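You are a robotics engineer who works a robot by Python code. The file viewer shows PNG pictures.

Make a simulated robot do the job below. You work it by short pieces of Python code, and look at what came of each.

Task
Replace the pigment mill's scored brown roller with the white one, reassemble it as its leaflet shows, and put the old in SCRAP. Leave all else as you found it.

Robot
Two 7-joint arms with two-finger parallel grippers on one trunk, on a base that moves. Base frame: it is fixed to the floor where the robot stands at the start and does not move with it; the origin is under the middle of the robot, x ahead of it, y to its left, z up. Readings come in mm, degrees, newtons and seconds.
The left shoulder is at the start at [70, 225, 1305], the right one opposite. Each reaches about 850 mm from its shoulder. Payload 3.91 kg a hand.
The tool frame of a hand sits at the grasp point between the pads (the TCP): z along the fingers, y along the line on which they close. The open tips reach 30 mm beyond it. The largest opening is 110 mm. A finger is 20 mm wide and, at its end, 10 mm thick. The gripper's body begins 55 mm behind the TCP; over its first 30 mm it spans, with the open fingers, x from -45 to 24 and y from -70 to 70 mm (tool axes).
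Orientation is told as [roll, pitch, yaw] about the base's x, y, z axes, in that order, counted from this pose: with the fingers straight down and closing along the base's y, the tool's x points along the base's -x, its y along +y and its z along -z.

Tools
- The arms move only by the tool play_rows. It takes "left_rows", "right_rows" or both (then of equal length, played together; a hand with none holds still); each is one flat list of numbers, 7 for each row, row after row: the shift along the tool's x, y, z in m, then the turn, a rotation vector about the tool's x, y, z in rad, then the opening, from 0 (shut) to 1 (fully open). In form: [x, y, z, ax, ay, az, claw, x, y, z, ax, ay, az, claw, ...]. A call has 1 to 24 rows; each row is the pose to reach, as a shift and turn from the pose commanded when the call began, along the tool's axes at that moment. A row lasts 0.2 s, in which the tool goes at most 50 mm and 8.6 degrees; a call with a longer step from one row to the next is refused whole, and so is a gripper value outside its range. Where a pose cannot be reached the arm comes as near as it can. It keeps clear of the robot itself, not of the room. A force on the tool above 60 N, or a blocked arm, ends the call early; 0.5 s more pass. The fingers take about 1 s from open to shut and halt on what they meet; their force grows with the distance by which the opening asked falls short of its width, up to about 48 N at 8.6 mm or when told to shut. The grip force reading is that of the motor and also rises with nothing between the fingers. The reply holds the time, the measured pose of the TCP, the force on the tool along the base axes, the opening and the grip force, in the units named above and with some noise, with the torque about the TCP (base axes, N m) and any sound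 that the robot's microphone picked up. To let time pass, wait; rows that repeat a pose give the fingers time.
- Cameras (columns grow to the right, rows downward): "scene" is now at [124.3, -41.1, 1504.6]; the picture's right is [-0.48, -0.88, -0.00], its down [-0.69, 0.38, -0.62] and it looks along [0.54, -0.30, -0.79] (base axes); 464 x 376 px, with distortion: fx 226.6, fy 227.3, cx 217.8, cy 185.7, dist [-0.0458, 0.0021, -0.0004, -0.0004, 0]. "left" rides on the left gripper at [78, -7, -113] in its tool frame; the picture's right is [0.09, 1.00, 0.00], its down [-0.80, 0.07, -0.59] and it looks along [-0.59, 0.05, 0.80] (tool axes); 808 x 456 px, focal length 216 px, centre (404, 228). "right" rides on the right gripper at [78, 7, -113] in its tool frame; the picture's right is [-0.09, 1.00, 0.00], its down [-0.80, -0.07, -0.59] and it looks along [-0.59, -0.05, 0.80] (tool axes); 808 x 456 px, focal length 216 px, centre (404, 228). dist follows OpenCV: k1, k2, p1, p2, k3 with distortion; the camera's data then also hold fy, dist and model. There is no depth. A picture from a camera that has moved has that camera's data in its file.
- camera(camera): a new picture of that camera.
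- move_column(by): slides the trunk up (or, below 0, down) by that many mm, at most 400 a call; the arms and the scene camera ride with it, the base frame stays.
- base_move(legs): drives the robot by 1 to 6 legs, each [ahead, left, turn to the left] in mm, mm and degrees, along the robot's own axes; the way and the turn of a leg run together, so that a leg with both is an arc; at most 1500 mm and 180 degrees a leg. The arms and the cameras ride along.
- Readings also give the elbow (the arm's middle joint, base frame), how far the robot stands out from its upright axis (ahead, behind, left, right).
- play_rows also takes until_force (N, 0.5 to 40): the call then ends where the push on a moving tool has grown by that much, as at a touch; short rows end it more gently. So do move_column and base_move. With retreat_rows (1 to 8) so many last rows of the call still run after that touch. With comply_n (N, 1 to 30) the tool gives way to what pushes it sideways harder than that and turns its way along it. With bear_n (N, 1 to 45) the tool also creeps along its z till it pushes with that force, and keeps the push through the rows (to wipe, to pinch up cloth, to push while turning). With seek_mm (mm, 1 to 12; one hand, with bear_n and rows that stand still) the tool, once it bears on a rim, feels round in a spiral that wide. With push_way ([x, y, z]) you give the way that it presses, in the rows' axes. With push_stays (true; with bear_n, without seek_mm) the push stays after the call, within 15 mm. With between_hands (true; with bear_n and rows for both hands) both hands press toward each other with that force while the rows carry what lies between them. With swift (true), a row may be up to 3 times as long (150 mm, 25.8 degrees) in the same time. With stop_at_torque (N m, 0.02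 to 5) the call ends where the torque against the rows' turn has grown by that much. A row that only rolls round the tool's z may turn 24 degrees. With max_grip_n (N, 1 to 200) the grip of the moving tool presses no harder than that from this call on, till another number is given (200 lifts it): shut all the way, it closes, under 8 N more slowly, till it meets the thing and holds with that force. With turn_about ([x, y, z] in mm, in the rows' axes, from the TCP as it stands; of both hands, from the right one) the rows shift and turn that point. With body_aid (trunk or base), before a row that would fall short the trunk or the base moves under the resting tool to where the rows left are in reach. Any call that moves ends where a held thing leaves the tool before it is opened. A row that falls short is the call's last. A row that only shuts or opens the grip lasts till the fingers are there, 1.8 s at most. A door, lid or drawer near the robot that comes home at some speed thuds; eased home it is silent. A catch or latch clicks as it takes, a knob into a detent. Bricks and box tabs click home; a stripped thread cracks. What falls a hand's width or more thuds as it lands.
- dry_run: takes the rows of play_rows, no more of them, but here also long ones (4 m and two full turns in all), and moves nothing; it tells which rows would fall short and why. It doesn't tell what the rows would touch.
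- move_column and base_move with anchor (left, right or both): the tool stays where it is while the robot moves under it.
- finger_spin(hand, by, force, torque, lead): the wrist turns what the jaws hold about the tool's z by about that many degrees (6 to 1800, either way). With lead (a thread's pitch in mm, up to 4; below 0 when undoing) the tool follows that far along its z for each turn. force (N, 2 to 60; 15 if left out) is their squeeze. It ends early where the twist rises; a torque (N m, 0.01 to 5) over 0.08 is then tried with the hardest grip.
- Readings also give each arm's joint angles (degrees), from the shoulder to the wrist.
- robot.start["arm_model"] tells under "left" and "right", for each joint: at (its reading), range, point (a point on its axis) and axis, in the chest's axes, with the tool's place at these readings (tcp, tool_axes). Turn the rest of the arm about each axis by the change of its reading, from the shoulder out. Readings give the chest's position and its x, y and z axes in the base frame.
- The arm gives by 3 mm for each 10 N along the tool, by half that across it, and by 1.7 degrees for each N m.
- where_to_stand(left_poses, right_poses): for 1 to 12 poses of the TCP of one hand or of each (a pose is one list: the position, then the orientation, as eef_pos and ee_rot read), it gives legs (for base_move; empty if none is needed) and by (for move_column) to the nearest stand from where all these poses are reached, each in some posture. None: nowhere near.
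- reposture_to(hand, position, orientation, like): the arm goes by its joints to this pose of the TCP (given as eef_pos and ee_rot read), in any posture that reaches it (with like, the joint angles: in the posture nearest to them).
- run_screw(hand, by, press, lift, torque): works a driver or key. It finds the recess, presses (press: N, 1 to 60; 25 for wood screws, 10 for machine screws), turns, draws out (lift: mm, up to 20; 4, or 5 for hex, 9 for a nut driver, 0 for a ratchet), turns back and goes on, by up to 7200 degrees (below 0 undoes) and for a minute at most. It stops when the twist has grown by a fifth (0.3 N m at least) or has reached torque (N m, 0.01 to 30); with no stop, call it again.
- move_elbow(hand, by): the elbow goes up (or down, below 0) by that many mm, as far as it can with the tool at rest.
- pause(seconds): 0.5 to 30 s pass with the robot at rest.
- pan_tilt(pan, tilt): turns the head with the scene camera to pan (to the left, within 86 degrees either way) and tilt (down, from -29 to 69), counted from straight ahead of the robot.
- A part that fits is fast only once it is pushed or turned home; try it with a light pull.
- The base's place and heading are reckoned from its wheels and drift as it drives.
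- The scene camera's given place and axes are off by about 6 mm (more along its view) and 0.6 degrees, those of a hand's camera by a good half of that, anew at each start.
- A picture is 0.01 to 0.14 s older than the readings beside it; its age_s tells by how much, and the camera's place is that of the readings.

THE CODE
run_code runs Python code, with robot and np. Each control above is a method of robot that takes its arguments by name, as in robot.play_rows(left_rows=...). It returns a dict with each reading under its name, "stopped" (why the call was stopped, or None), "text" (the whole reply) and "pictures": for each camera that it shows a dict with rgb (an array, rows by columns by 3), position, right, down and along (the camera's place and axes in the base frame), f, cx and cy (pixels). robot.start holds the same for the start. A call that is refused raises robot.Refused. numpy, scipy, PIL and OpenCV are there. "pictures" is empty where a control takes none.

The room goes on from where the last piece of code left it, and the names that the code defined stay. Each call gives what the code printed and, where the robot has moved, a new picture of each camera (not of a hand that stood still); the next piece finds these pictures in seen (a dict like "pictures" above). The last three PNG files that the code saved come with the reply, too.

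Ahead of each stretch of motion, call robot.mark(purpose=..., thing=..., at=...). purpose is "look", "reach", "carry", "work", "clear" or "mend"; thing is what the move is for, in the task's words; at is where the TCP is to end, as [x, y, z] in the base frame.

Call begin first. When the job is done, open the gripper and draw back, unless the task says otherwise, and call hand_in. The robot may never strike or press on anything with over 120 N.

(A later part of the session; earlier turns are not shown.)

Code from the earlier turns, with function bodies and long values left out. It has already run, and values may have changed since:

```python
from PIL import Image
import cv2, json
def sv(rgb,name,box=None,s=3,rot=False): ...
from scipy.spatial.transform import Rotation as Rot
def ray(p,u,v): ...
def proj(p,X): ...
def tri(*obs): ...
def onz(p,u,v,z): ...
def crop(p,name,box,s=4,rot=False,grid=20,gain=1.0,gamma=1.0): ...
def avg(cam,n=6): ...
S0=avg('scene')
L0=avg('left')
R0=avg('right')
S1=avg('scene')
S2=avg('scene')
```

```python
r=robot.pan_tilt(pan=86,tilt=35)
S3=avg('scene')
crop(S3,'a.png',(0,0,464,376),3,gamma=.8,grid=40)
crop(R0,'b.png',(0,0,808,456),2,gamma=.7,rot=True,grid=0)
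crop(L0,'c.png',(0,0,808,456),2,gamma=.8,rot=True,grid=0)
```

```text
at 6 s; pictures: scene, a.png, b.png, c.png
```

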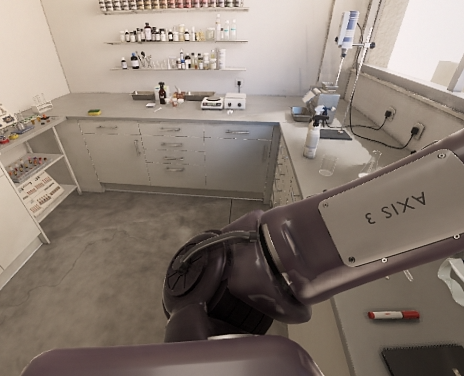

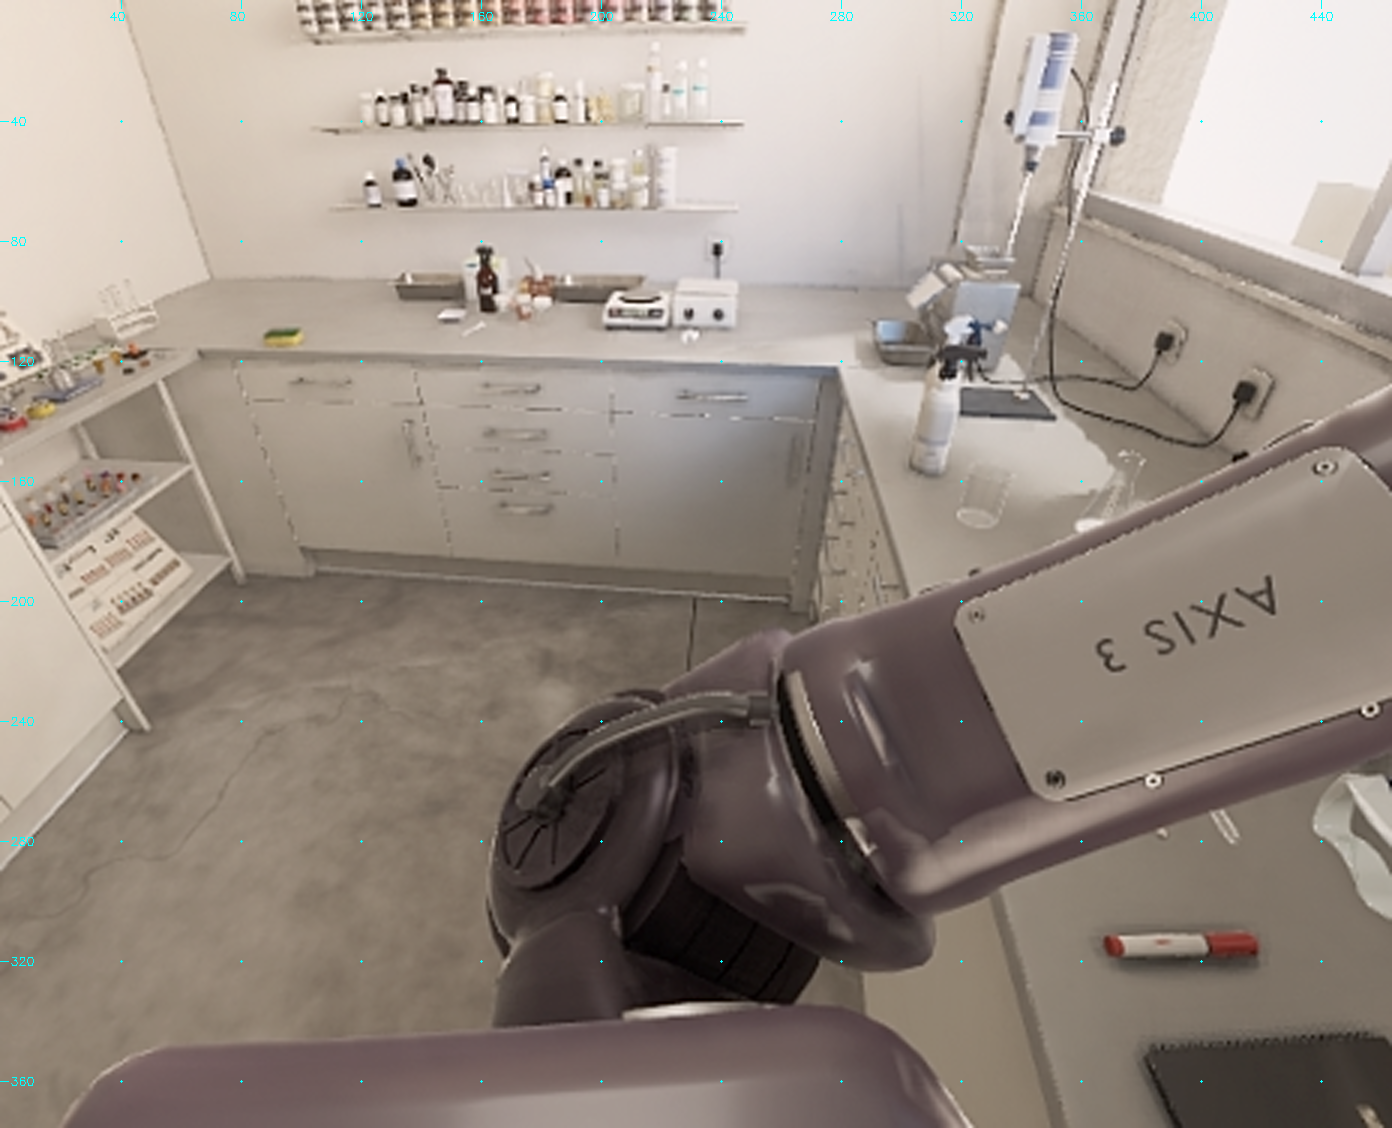

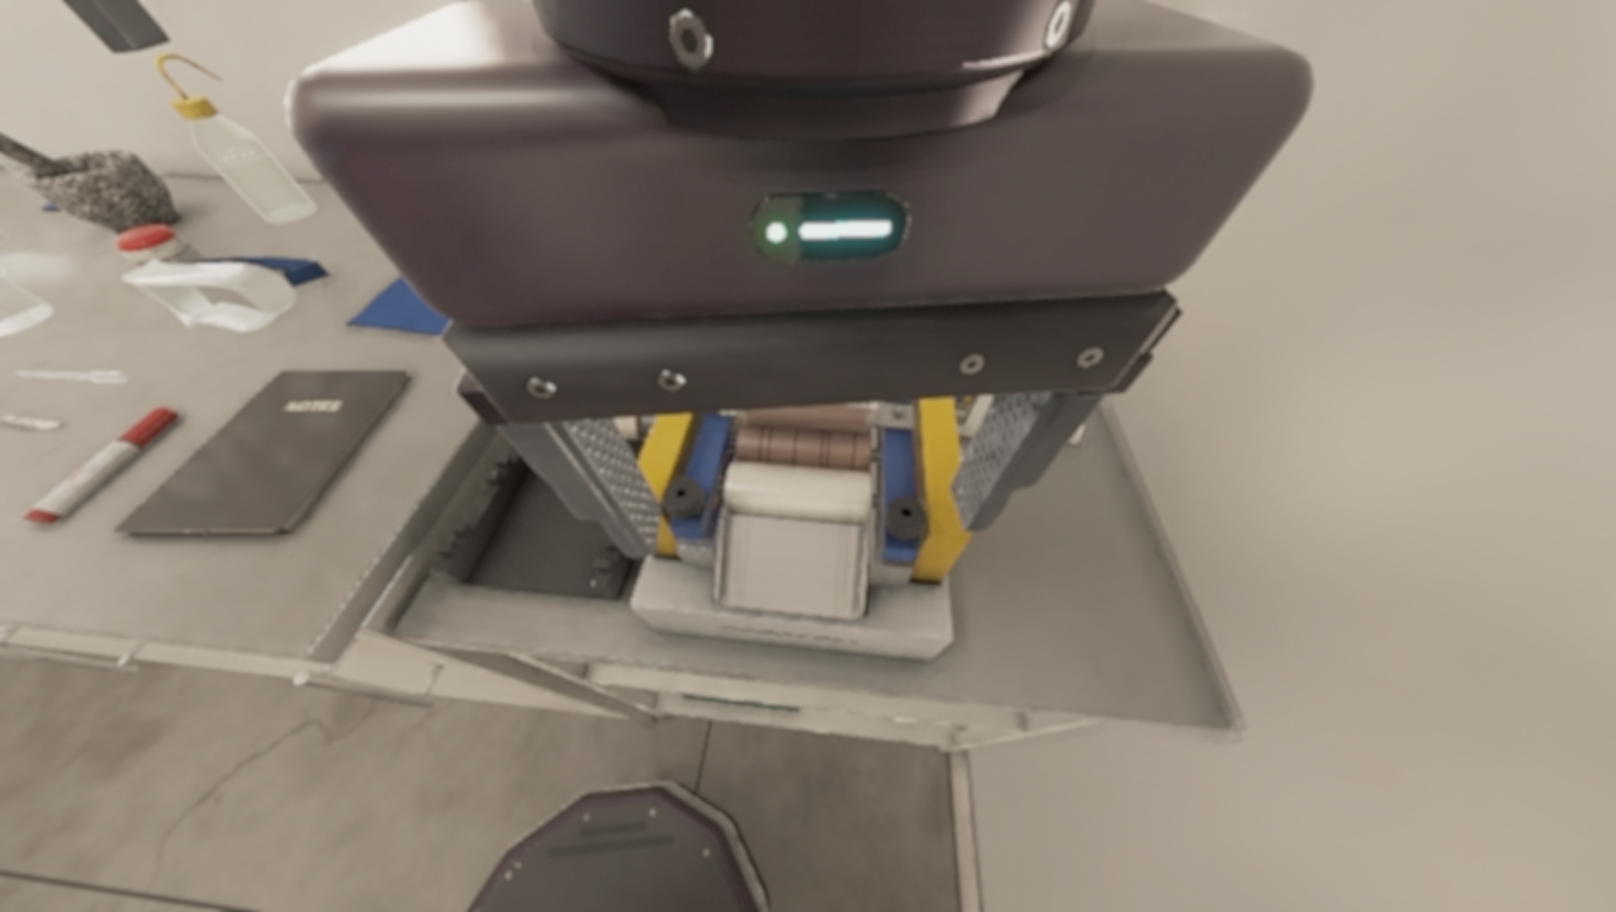

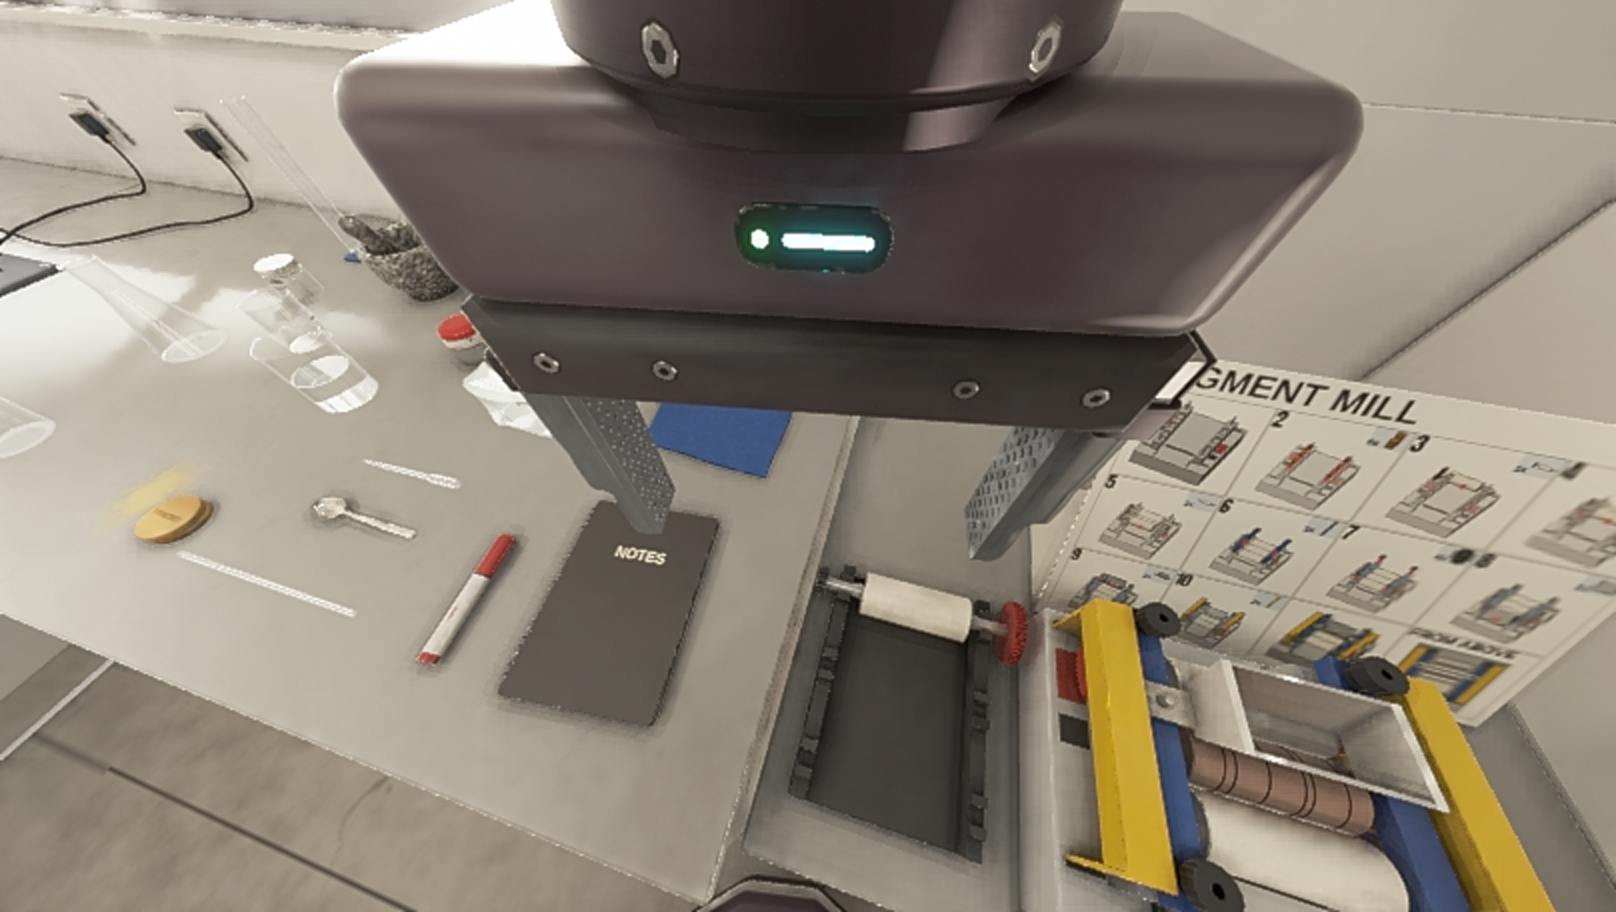

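```python
robot.mark(purpose="look",thing="pigment mill",at=[511.8,-31.2,1247.0])
r=robot.pan_tilt(pan=-32,tilt=45)
S4=avg('scene')
crop(S4,'a.png',(80,40,400,330),5,gamma=.8)
crop(R0,'b.png',(160,0,680,180),3,gamma=.8)
print(r['text'])
```

```text
t: 8.8
left_eef_pos: [512.2, -31.4, 1246.9]
left_ee_rot: [0.0, 0.1, 0.0]
left_force: [0.5, -0.2, 0.0]
left_torque: [0.01, 0.02, 0.05]
left_width: 110.0
left_grasp_force: 0.1
left_joint angles: [131.0, -4.2, -115.0, 66.5, -83.7, 48.1, 154.0]
left_elbow: [300.3, 188.2, 1495.0]
right_eef_pos: [319.1, -356.7, 1146.4]
right_ee_rot: [0.3, 0.0, -0.1]
right_force: [0.1, 0.2, 0.4]
right_torque: [-0.01, 0.04, 0.02]
right_width: 109.9
right_grasp_force: 0.0
right_joint angles: [12.5, 114.2, 0.6, 134.1, -82.4, 26.4, 133.4]
right_elbow: [61.6, -498.3, 1432.2]
trunk travel left (down, up): [-800.0, 140.0]
robot x, y, heading: [1.1, -0.8, 0.2]
stands out: [563.0, 265.0, 282.0, 582.0]
chest position: [5.0, -1.9, 1305.1]
chest axes: [[1.0, 0.0, -0.0034], [0.0, 1.0, 0.002], [0.0034, -0.002, 1.0]]
head pan, tilt: [-31.9, 44.9]
at 9 s; pictures: scene, a.png, b.png
```

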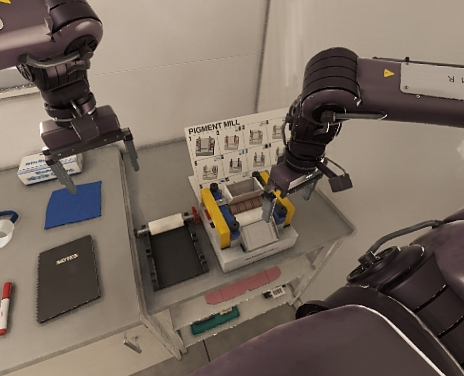

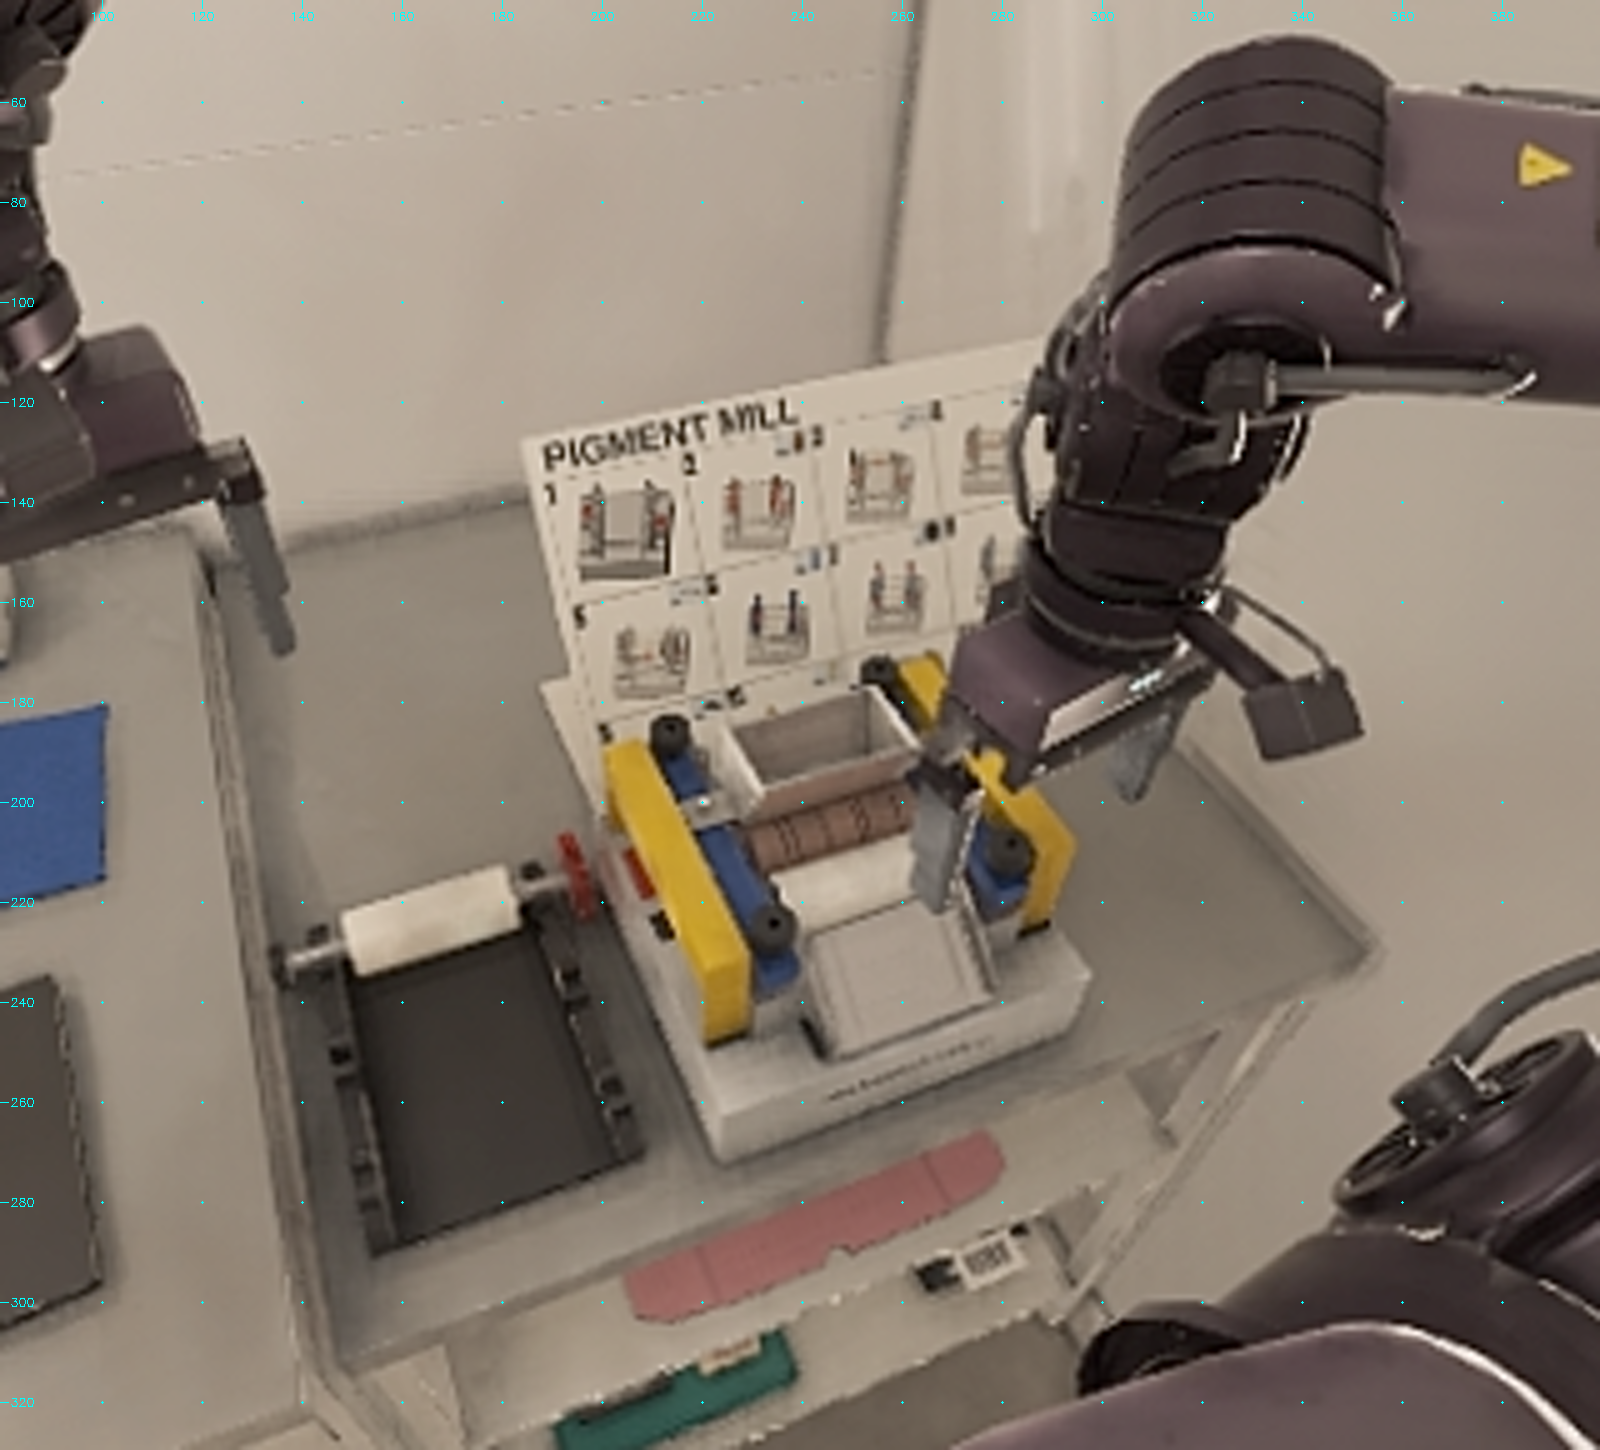

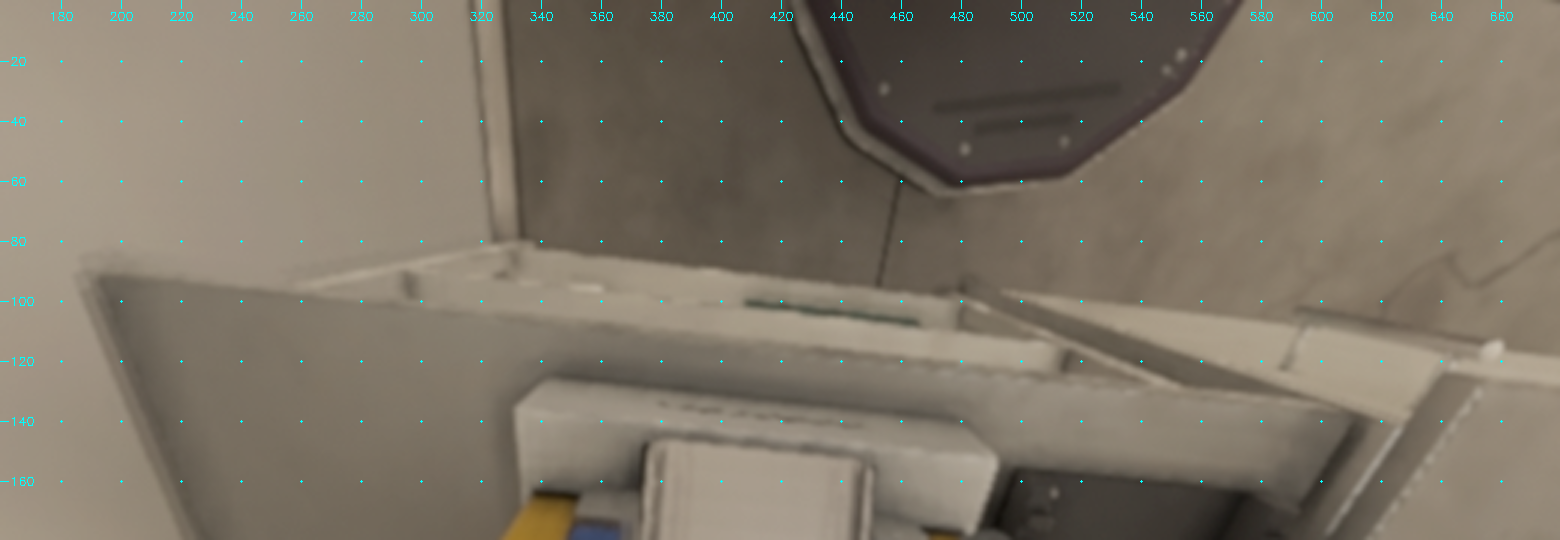

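```python
print('skirting',onz(R0,329,5,0),onz(R0,334,75,0))
print('cart front',onz(R0,193,92,862),onz(R0,400,111,862),onz(R0,608,136,862))
print('cart right',onz(R0,193,92,862),onz(R0,256,252,862))
print('cart back',onz(S4,140,148,862),onz(S4,182,139,862))
print('bench edge',onz(L0,452,5,905),onz(L0,380,245,905),onz(L0,808,151,905))
# leaflet landmarks
print('3',tri((S4,243,126.5),(L0,97,234)))
print('2',tri((S4,217.3,132.3),(L0,168,245.5)))
print('4',tri((S4,266.7,121.7),(L0,21,220)))
print('5',tri((S4,195.3,163),(L0,251.5,214.5)))
print('6',tri((S4,221.7,156.5),(L0,194.5,202.5)))
print('7',tri((S4,246,150.7),(L0,132,189)))
print('8',tri((S4,269.5,145),(L0,65,175)))
print('9',tri((S4,200.5,186),(L0,269,178)))
print('10',tri((S4,226.7,179.5),(L0,215,165.5)))
```

```text
skirting [   1.8 -635.6    0. ] [ 233.6 -681.1    0. ]
cart front [ 238.6 -679.1  862. ] [ 293.8 -360.2  862. ] [364.8  -3.3 862. ]
cart right [ 238.6 -679.1  862. ] [ 571.3 -747.8  862. ]
cart back [1099.2 -205.3  862. ] [1059.7 -413.6  862. ]
bench edge [353.9  24.7 905. ] [834.7 -71.6 905. ] [499.8 807.2 905. ]
3 (array([ 686.1, -502.1, 1092.5]), [0.6, 0.6])
2 (array([ 701.1, -403.9, 1093.1]), [0.7, 0.7])
4 (array([ 668.4, -597.3, 1091.7]), [0.8, 0.8])
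5 (array([ 675.2, -300. , 1023.6]), [1.3, 1.3])
6 (array([ 660.9, -397.2, 1019.9]), [0.5, 0.5])
7 (array([ 641.6, -489.6, 1021.1]), [0.5, 0.5])
8 (array([ 627.1, -590.2, 1017. ]), [0.0, 0.0])
9 (array([ 635.5, -293.9,  949.7]), [1.0, 1.0])
10 (array([ 619.6, -394.1,  944.7]), [1.9, 1.9])
at 9 s; pictures: none, as the robot has not moved
```

```python
LP=np.array([[686.1,-502.1,1092.5],[701.1,-403.9,1093.1],[668.4,-597.3,1091.7],[675.2,-300,1023.6],[660.9,-397.2,1019.9],[641.6,-489.6,1021.1],[627.1,-590.2,1017],[635.5,-293.9,949.7],[619.6,-394.1,944.7]])
c0=LP.mean(0);U,s_,Vt=np.linalg.svd(LP-c0);n=Vt[2]*np.sign(Vt[2][2]);print(c0,n,s_)
ex=np.cross([0,0,1],n);ex/=np.linalg.norm(ex);ey=np.cross(ex,n)
print(ex,ey)
def rect(p,o,ex,ey,xr,yr,s,name=None,gamma=1,grid=0):
    xs=np.arange(xr[0],xr[1],1/s);ys=np.arange(yr[0],yr[1],1/s)
    X,Y=np.meshgrid(xs,ys)
    Pp=np.array(o)+X.reshape(-1,1)*np.array(ex)+Y.reshape(-1,1)*np.array(ey)
    uv=proj(p,Pp).astype(np.float32)
    a=cv2.remap(p['rgb'],uv[:,0].reshape(X.shape),uv[:,1].reshape(X.shape),cv2.INTER_CUBIC)
    a=((a/255.)**gamma*255).astype(np.uint8)
    if grid:
        for x in np.arange(np.ceil(xr[0]/grid)*grid,xr[1],grid):
            XX=int((x-xr[0])*s);cv2.putText(a,str(int(x)),(XX-10,14),0,.4,(0,255,255),1)
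            for y in np.arange(np.ceil(yr[0]/grid)*grid,yr[1],grid):
                cv2.circle(a,(XX,int((y-yr[0])*s)),1,(0,255,255),-1)
        for y in np.arange(np.ceil(yr[0]/grid)*grid,yr[1],grid):
            cv2.putText(a,str(int(y)),(2,int((y-yr[0])*s)+4),0,.4,(0,255,255),1)
    if name: Image.fromarray(a).save(name)
    return a
if ey[2]>0: ey=-ey
lf=(c0,ex,ey)
_=rect(L0,c0,ex,ey,(-180,270),(-120,190),3.5,'a.png')
```

```text
[ 657.27777778 -440.92222222 1028.14444444] [-0.85985776  0.13720694  0.49175083] [328.64882035 154.28776062   4.81592537]
[-0.15757583 -0.98750689  0.        ] [-0.48560734  0.07748805 -0.87073596]
at 9 s; pictures: a.png
```

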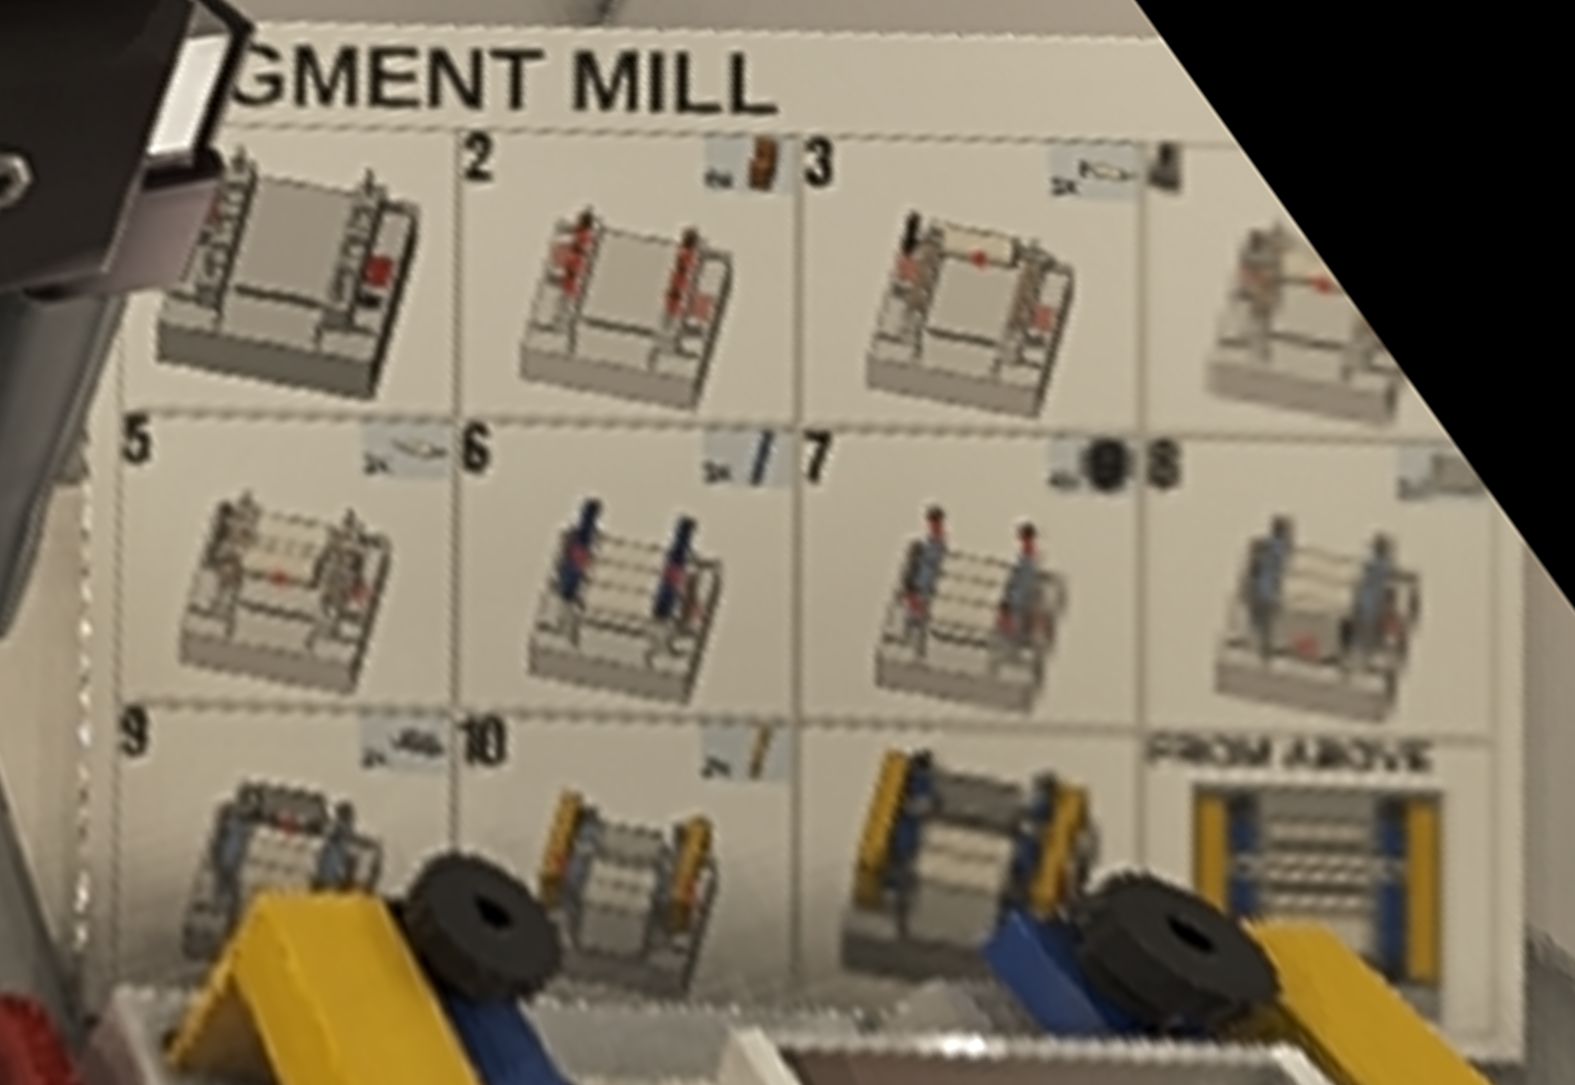

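```python
R00=np.diag([-1.,1,-1])
def RM(rpy): return Rot.from_euler('xyz',rpy,degrees=True).as_matrix()@R00
def RPY(R): return Rot.from_matrix(R@R00.T).as_euler('xyz',degrees=True)
last=r
CMD={h:[np.array(r[h+'_eef_pos'],float),RM(r[h+'_ee_rot']),1.0] for h in('left','right')}
CMD['right'][0]=np.array([319.2,-356.6,1146.3]);CMD['right'][1]=RM([0,0,0])
CMD['left'][0]=np.array([512,-31.3,1247.]);CMD['left'][1]=RM([0,0,0])
def path(h,wps,vmax=40,wmax=7.0,blend=25,acc=14):
    # wps: list of (pos,R or None,open_mm or None); rounded corners, eased speed
    p0,R0_,g0=CMD[h]
    Ps=[p0];Rs=[R0_];Gs=[g0]
    for w in wps:
        Ps.append(np.array(w[0],float) if w[0] is not None else Ps[-1])
        Rs.append(w[1] if len(w)>1 and w[1] is not None else Rs[-1])
        Gs.append(w[2]/110 if len(w)>2 and w[2] is not None else Gs[-1])
    Ls=[max(np.linalg.norm(Ps[i+1]-Ps[i]),np.degrees(Rot.from_matrix(Rs[i].T@Rs[i+1]).magnitude())*vmax/wmax,1e-3) for i in range(len(wps))]
    S=np.r_[0,np.cumsum(Ls)]
    def lin(s):
        i=min(max(np.searchsorted(S,s,side='right')-1,0),len(Ls)-1);t=np.clip((s-S[i])/Ls[i],0,1)
        return Ps[i]+t*(Ps[i+1]-Ps[i]),Rs[i]@Rot.from_rotvec(t*Rot.from_matrix(Rs[i].T@Rs[i+1]).as_rotvec()).as_matrix(),Gs[i]+t*(Gs[i+1]-Gs[i])
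    def at(s):
        p,R,g=lin(s)
        for i in range(1,len(Ls)):
            b=min(blend,Ls[i-1]*.45,Ls[i]*.45)
            if abs(s-S[i])<b:
                t=(s-S[i]+b)/(2*b);a=lin(S[i]-b)[0];c=lin(S[i]+b)[0]
                p=(1-t)**2*a+2*t*(1-t)*Ps[i]+t*t*c
        return p,R,g
    n=1
    while True:
        v=np.array([min(vmax,acc*(k+.7),acc*(n-k-.4)) for k in range(n)])
        if v.sum()>=S[-1]: break
        n+=1
    ss=np.cumsum(v)*S[-1]/v.sum()
    return [at(s) for s in ss]
def torows(base,poses):
    p0,R0_=base[0],base[1];out=[]
    for p,R,g in poses:
        out+=list(R0_.T@(p-p0)/1000)+list(Rot.from_matrix(R0_.T@R).as_rotvec())+[float(np.clip(g,0,1))]
    return [float(x) for x in out]
def show(r,h='right'):
    print('t',r['t'],'pos',r[h+'_eef_pos'],'M',toM(r[h+'_eef_pos']).round(1),'rot',r[h+'_ee_rot'],'F',r[h+'_force'],'T',r[h+'_torque'],'w',r[h+'_width'],'gf',r[h+'_grasp_force'],'\n   q',r[h+'_joint angles'],'elb',r[h+'_elbow'],'wallgap',round(wallgap(r['right_elbow'])),'stop',r['stopped'])
    known=('t:','left_','right_','trunk travel','robot x','stands out','chest ','head pan','at ')
    for l in r['text'].split('\n'):
        if not l.startswith(known): print('   >>',l)
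def wallgap(e):
    return (np.array(e[:2])-[1.8,-635.6])@np.array([0.1926,0.9813])-82
TH=-10.3;MO=np.array([465.,-360,0])
def Rz(a): return Rot.from_euler('z',a,degrees=True).as_matrix()
def toM(p): return Rz(TH).T@(np.array(p,float)-MO)
def M(u,v,z): return MO+Rz(TH)@np.array([u,v,z],float)
def OR(yaw=0,pitch=0,roll=0): return RM([roll,pitch,TH+yaw])
def play(h,poses,quiet=False,**kw):
    global last
    for i in range(0,len(poses),24):
        ch=poses[i:i+24]
        last=robot.play_rows(**{h+'_rows':torows(CMD[h],ch)},**kw)
        if last['stopped'] or any(k in kw for k in('bear_n','comply_n','seek_mm')):
            CMD[h]=[np.array(last[h+'_eef_pos'],float),RM(last[h+'_ee_rot']),ch[-1][2]];break
        CMD[h]=[ch[-1][0].copy(),ch[-1][1].copy(),ch[-1][2]]
    if not quiet: show(last,h)
    return last
def go(wps,h='right',vmax=40,wmax=7.0,blend=25,acc=14,hold=0,**kw):
    ps=path(h,wps,vmax,wmax,blend,acc);ps+=[ps[-1]]*hold
    return play(h,ps,**kw)
def dry(wps,h='right'):
    ps=path(h,wps,vmax=60,wmax=15,acc=60)
    t=robot.dry_run(**{h+'_rows':torows(CMD[h],ps[:24])})['text'];print(t[:600])
tgt=M(30,0,1130)
dry([(tgt,OR())])
robot.mark(purpose="look",thing="pigment mill's guards and SCRAP",at=list(tgt))
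r=go([(tgt,OR())])
R1=avg('right',10);S5=avg('scene')
crop(R1,'a.png',(200,0,620,260),3.8,gamma=.8,rot=True)
crop(S5,'b.png',(80,40,400,330),4,gamma=.8)
```

```text
every row is in reach
t 11.4 pos [493.4, -365.9, 1130.3] M [ 2.9000e+01 -7.0000e-01  1.1303e+03] rot [-0.1, -0.1, -10.5] F [-0.1, 0.2, -0.5] T [0.0, 0.01, -0.01] w 109.9 gf 0.0 
   q [-34.4, 135.6, 24.4, 98.2, -64.7, 32.6, 139.7] elb [209.0, -426.6, 1476.4] wallgap 163 stop None
   >> right joints allow a turn about the tool's z of: [40.0, -320.0]
at 11 s; pictures: scene, right, a.png, b.png
```

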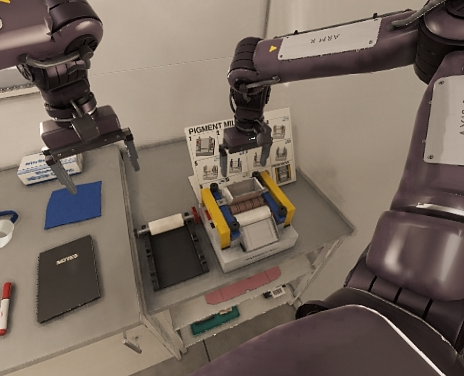

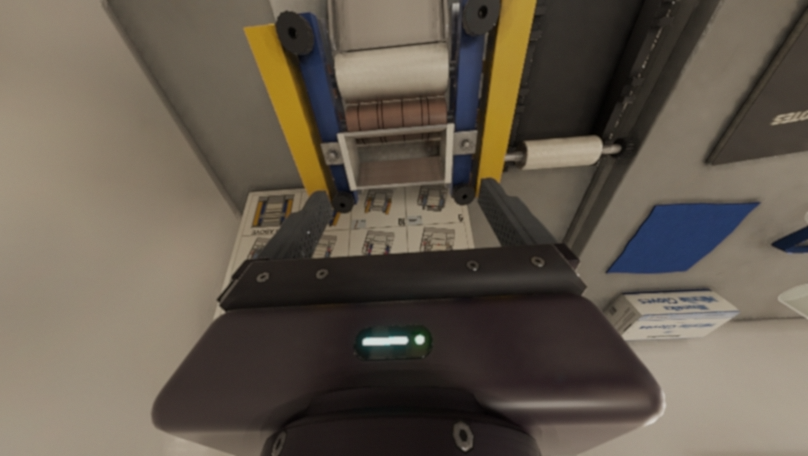

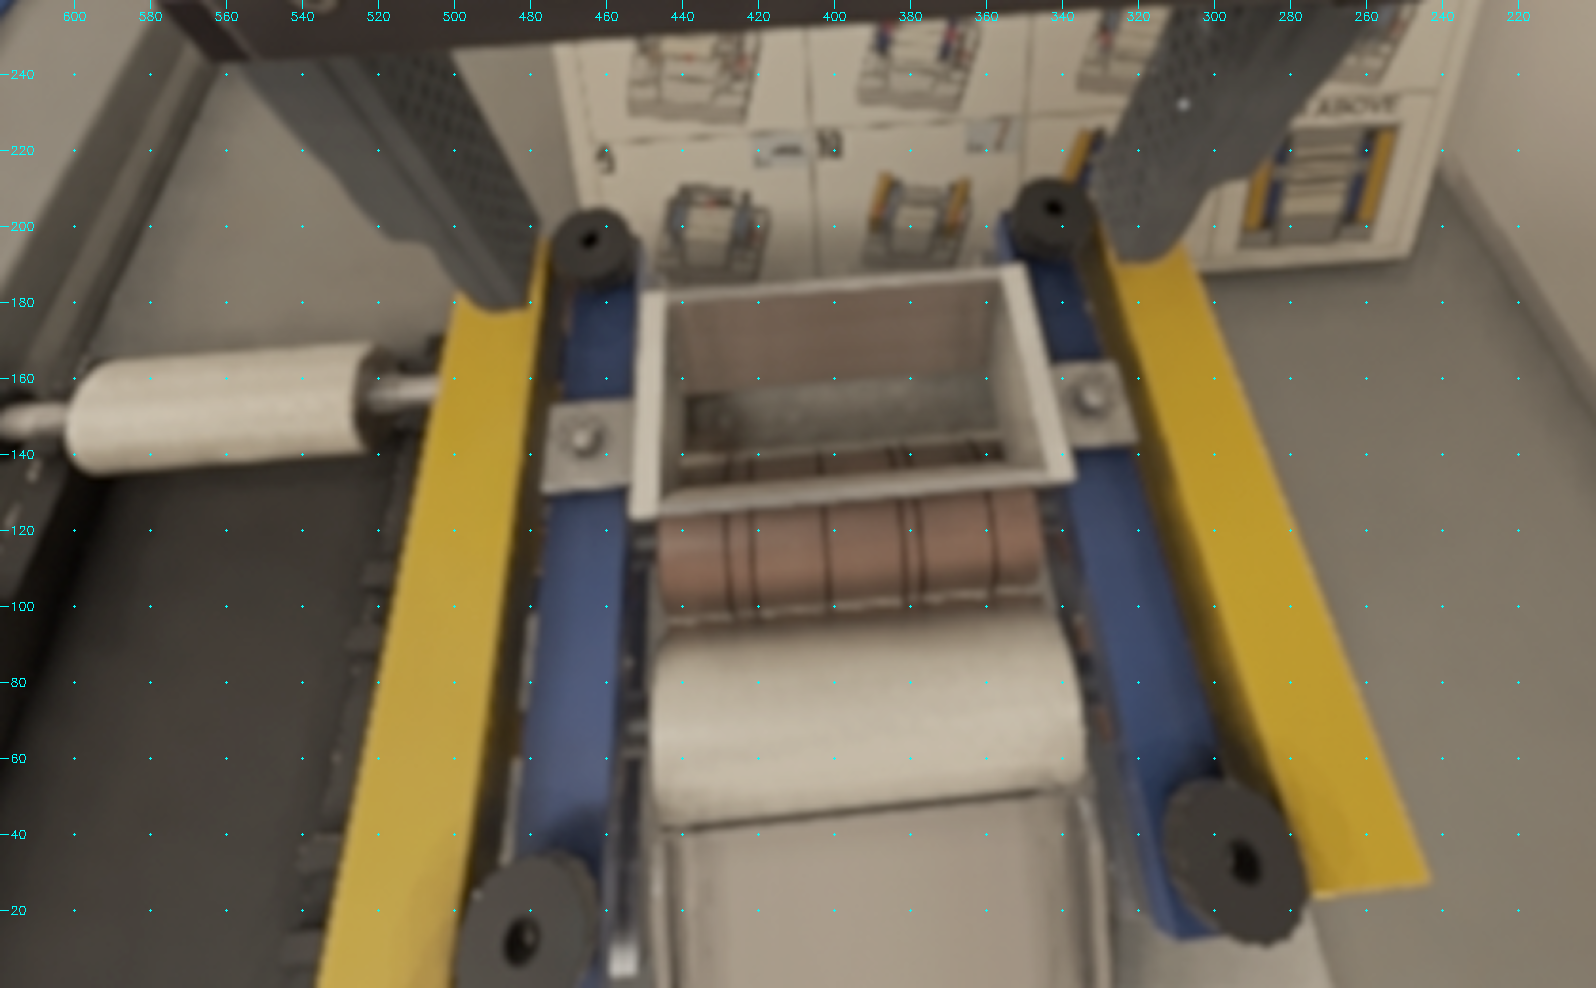

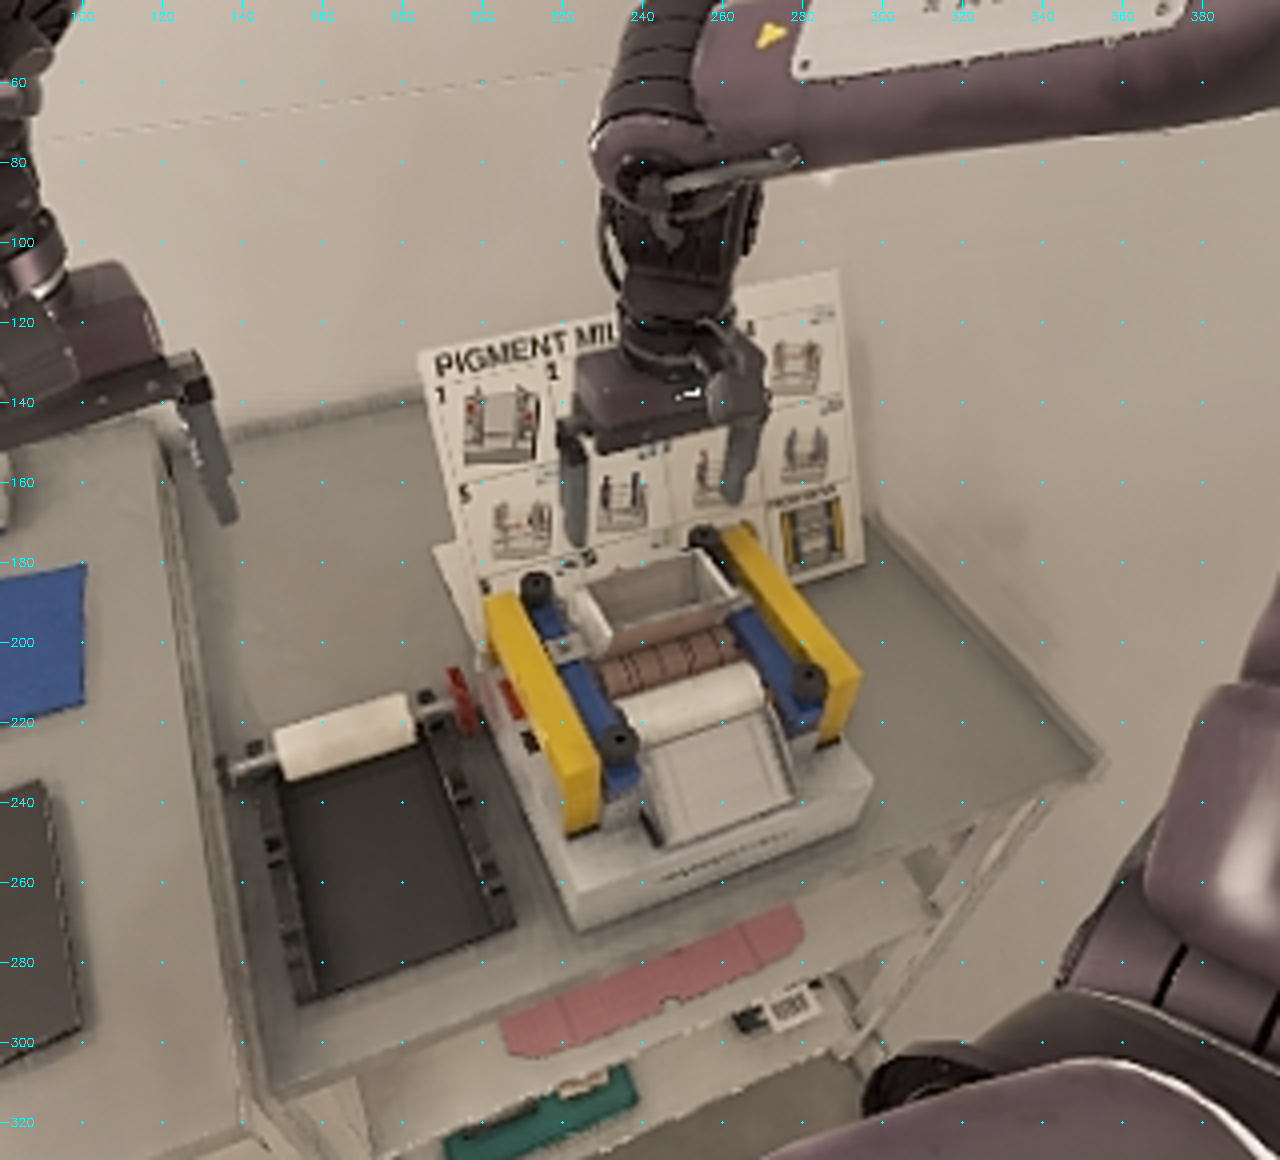

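```python
np.set_printoptions(suppress=True,precision=2,linewidth=150)
Rl=RM([0,-22,-55]);print(Rl)
cam=np.array([570,40,1290.]);tl=cam-Rl@[78,-7,-113];print(tl,tl+Rl@[0,0,-190])
dry([(tl,Rl)],'left')
print('FL',toM(tri((L0,198.5,10),(R1,482.5,11.5),(R0,467,208.5))[0]),tri((L0,198.5,10),(R1,482.5,11.5),(R0,467,208.5)))
print('FR',toM(tri((R1,291.5,32.5),(R0,354,199))[0]),tri((R1,291.5,32.5),(R0,354,199)))
print('FL',toM(tri((R1,482.5,11.5),(R0,467,208.5))[0]),tri((R1,482.5,11.5),(R0,467,208.5)))
print('BL',toM(tri((R1,464.3,196.3),(L0,226,146.3))[0]),tri((R1,464.3,196.3),(L0,226,146.3)))
print('BR',toM(tri((R1,342,204.7),(L0,113.5,117.5))[0]),tri((R1,342,204.7),(L0,113.5,117.5)))
```

```text
[[-0.53  0.82  0.21]
 [ 0.76  0.57 -0.31]
 [-0.37  0.   -0.93]]
[ 641.5   -49.9  1214.45] [ 600.67    8.4  1390.61]
every row is in reach
FL [ -78.78   68.82 1010.3 ] (array([ 399.8, -278.2, 1010.3]), [2.8, 1.2, 2.2])
FR [ -81.42  -82.18 1008.5 ] (array([ 370.2, -426.3, 1008.5]), [0.4, 0.4])
FL [ -79.71   70.08 1007.5 ] (array([ 399.1, -276.8, 1007.5]), [0.6, 0.6])
BL [  80.63   67.5  1011.8 ] (array([ 556.4, -308. , 1011.8]), [0.8, 0.8])
BR [  79.77  -82.67 1010.4 ] (array([ 528.7, -455.6, 1010.4]), [1.0, 1.0])
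at 11 s; pictures: scene
```

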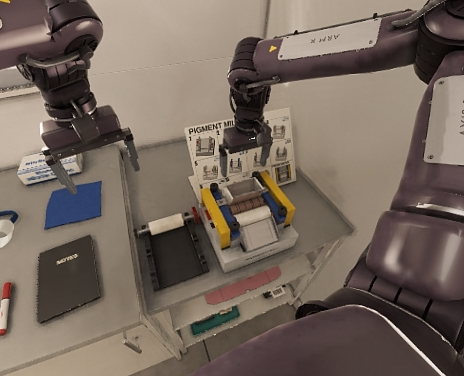

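```python
robot.mark(purpose="look",thing="SCRAP",at=list(tl))
r=go([(tl,Rl)],'left')
L1=avg('left')
crop(L1,'a.png',(0,0,808,300),2,gamma=.8,rot=True,grid=40)
```

```text
t 14.6 pos [639.5, -48.9, 1214.5] M [ 116.1  337.3 1214.5] rot [0.0, -21.9, -54.7] F [-0.2, 0.3, 0.6] T [-0.01, 0.01, -0.01] w 110.0 gf 0.0 
   q [123.4, 0.3, -123.9, 60.1, -49.5, 41.4, 109.8] elb [325.1, 210.0, 1460.2] wallgap 163 stop None
   >> left joints allow a turn about the tool's z of: [300.0, -90.0]
at 15 s; pictures: scene, left, a.png
```

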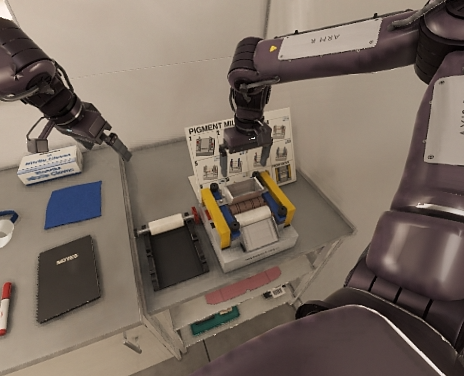

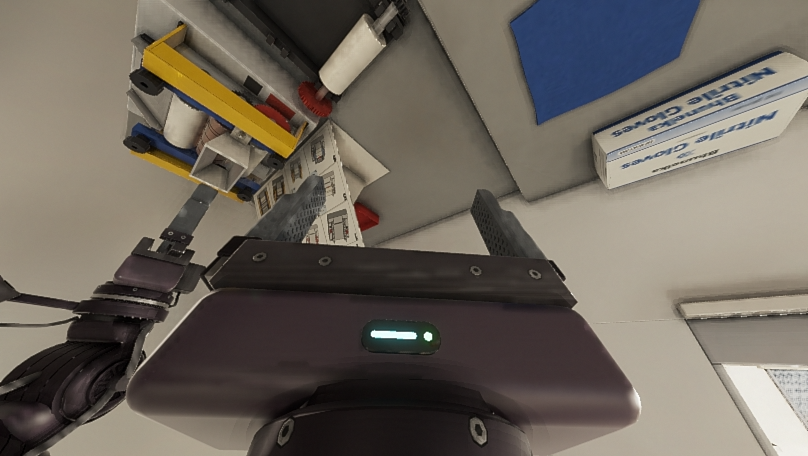

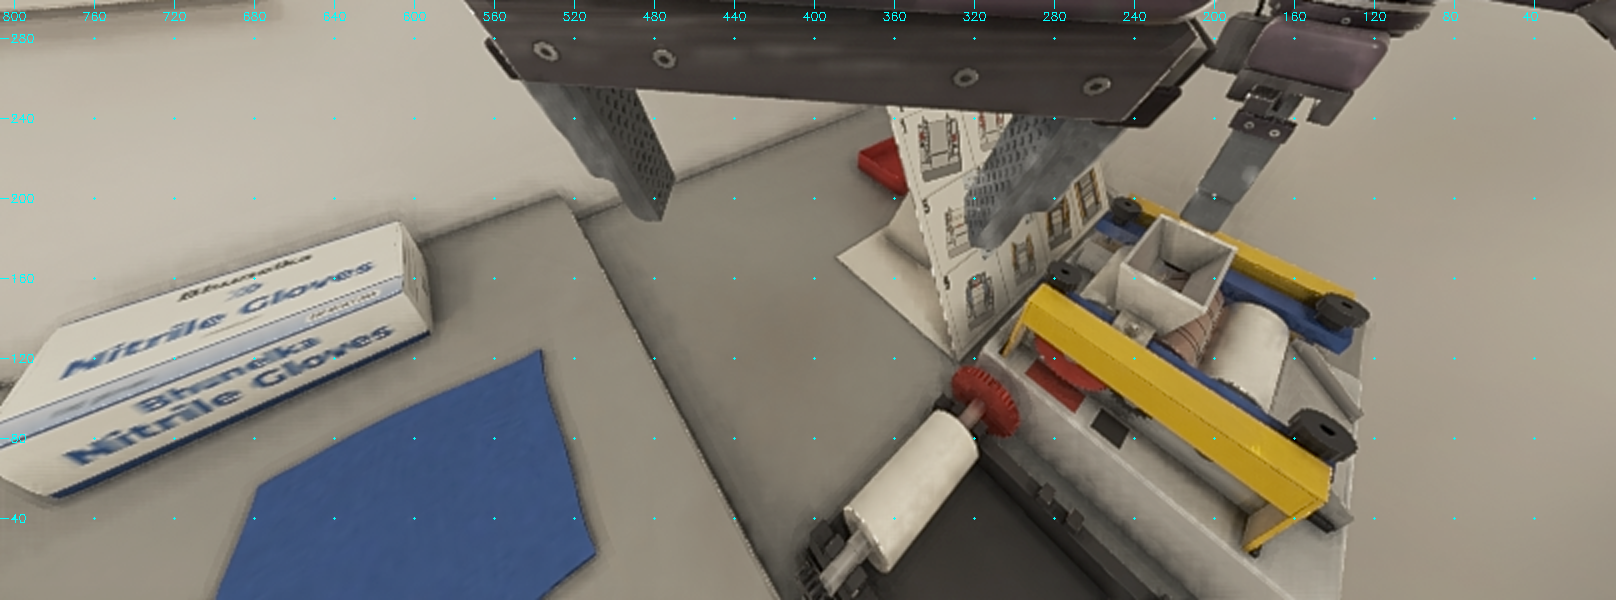

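```python
crop(L1,'a.png',(320,140,420,260),10,gamma=.7,rot=True,grid=10)
crop(L1,'b.png',(115,0,345,210),6.5,gamma=.7,rot=True,grid=10)
for n_,uv,z in[('tray corner top',(378,222),890),('tray corner bot',(377,213),862),('tray a',(360,229),890),('tray b',(356,208),890),('foot',(389,170),862),('leaf bl',(329,118),862),('wall1',(370,246),862),('wall2',(470,209),862)]:
    X=onz(L1,*uv,z);print(n_,X,toM(X))
```

```text
tray corner top [ 884.4 -496.1  890. ] [436.98 -58.92 890.  ]
tray corner bot [ 872.4 -489.2  862. ] [423.94 -54.27 862.  ]
tray a [ 862.5 -579.   890. ] [ 430.25 -144.4   890.  ]
tray b [ 789.3 -476.9  890. ] [339.98 -57.03 890.  ]
foot [ 786.9 -304.9  862. ] [306.86 111.77 862.  ]
leaf bl [ 606.6 -272.5  862. ] [123.67 111.41 862.  ]
wall1 [ 989.3 -719.   862. ] [ 580.04 -259.47  862.  ]
wall2 [1083.2 -264.4  862. ] [591.14 204.59 862.  ]
at 15 s; pictures: a.png, b.png
```

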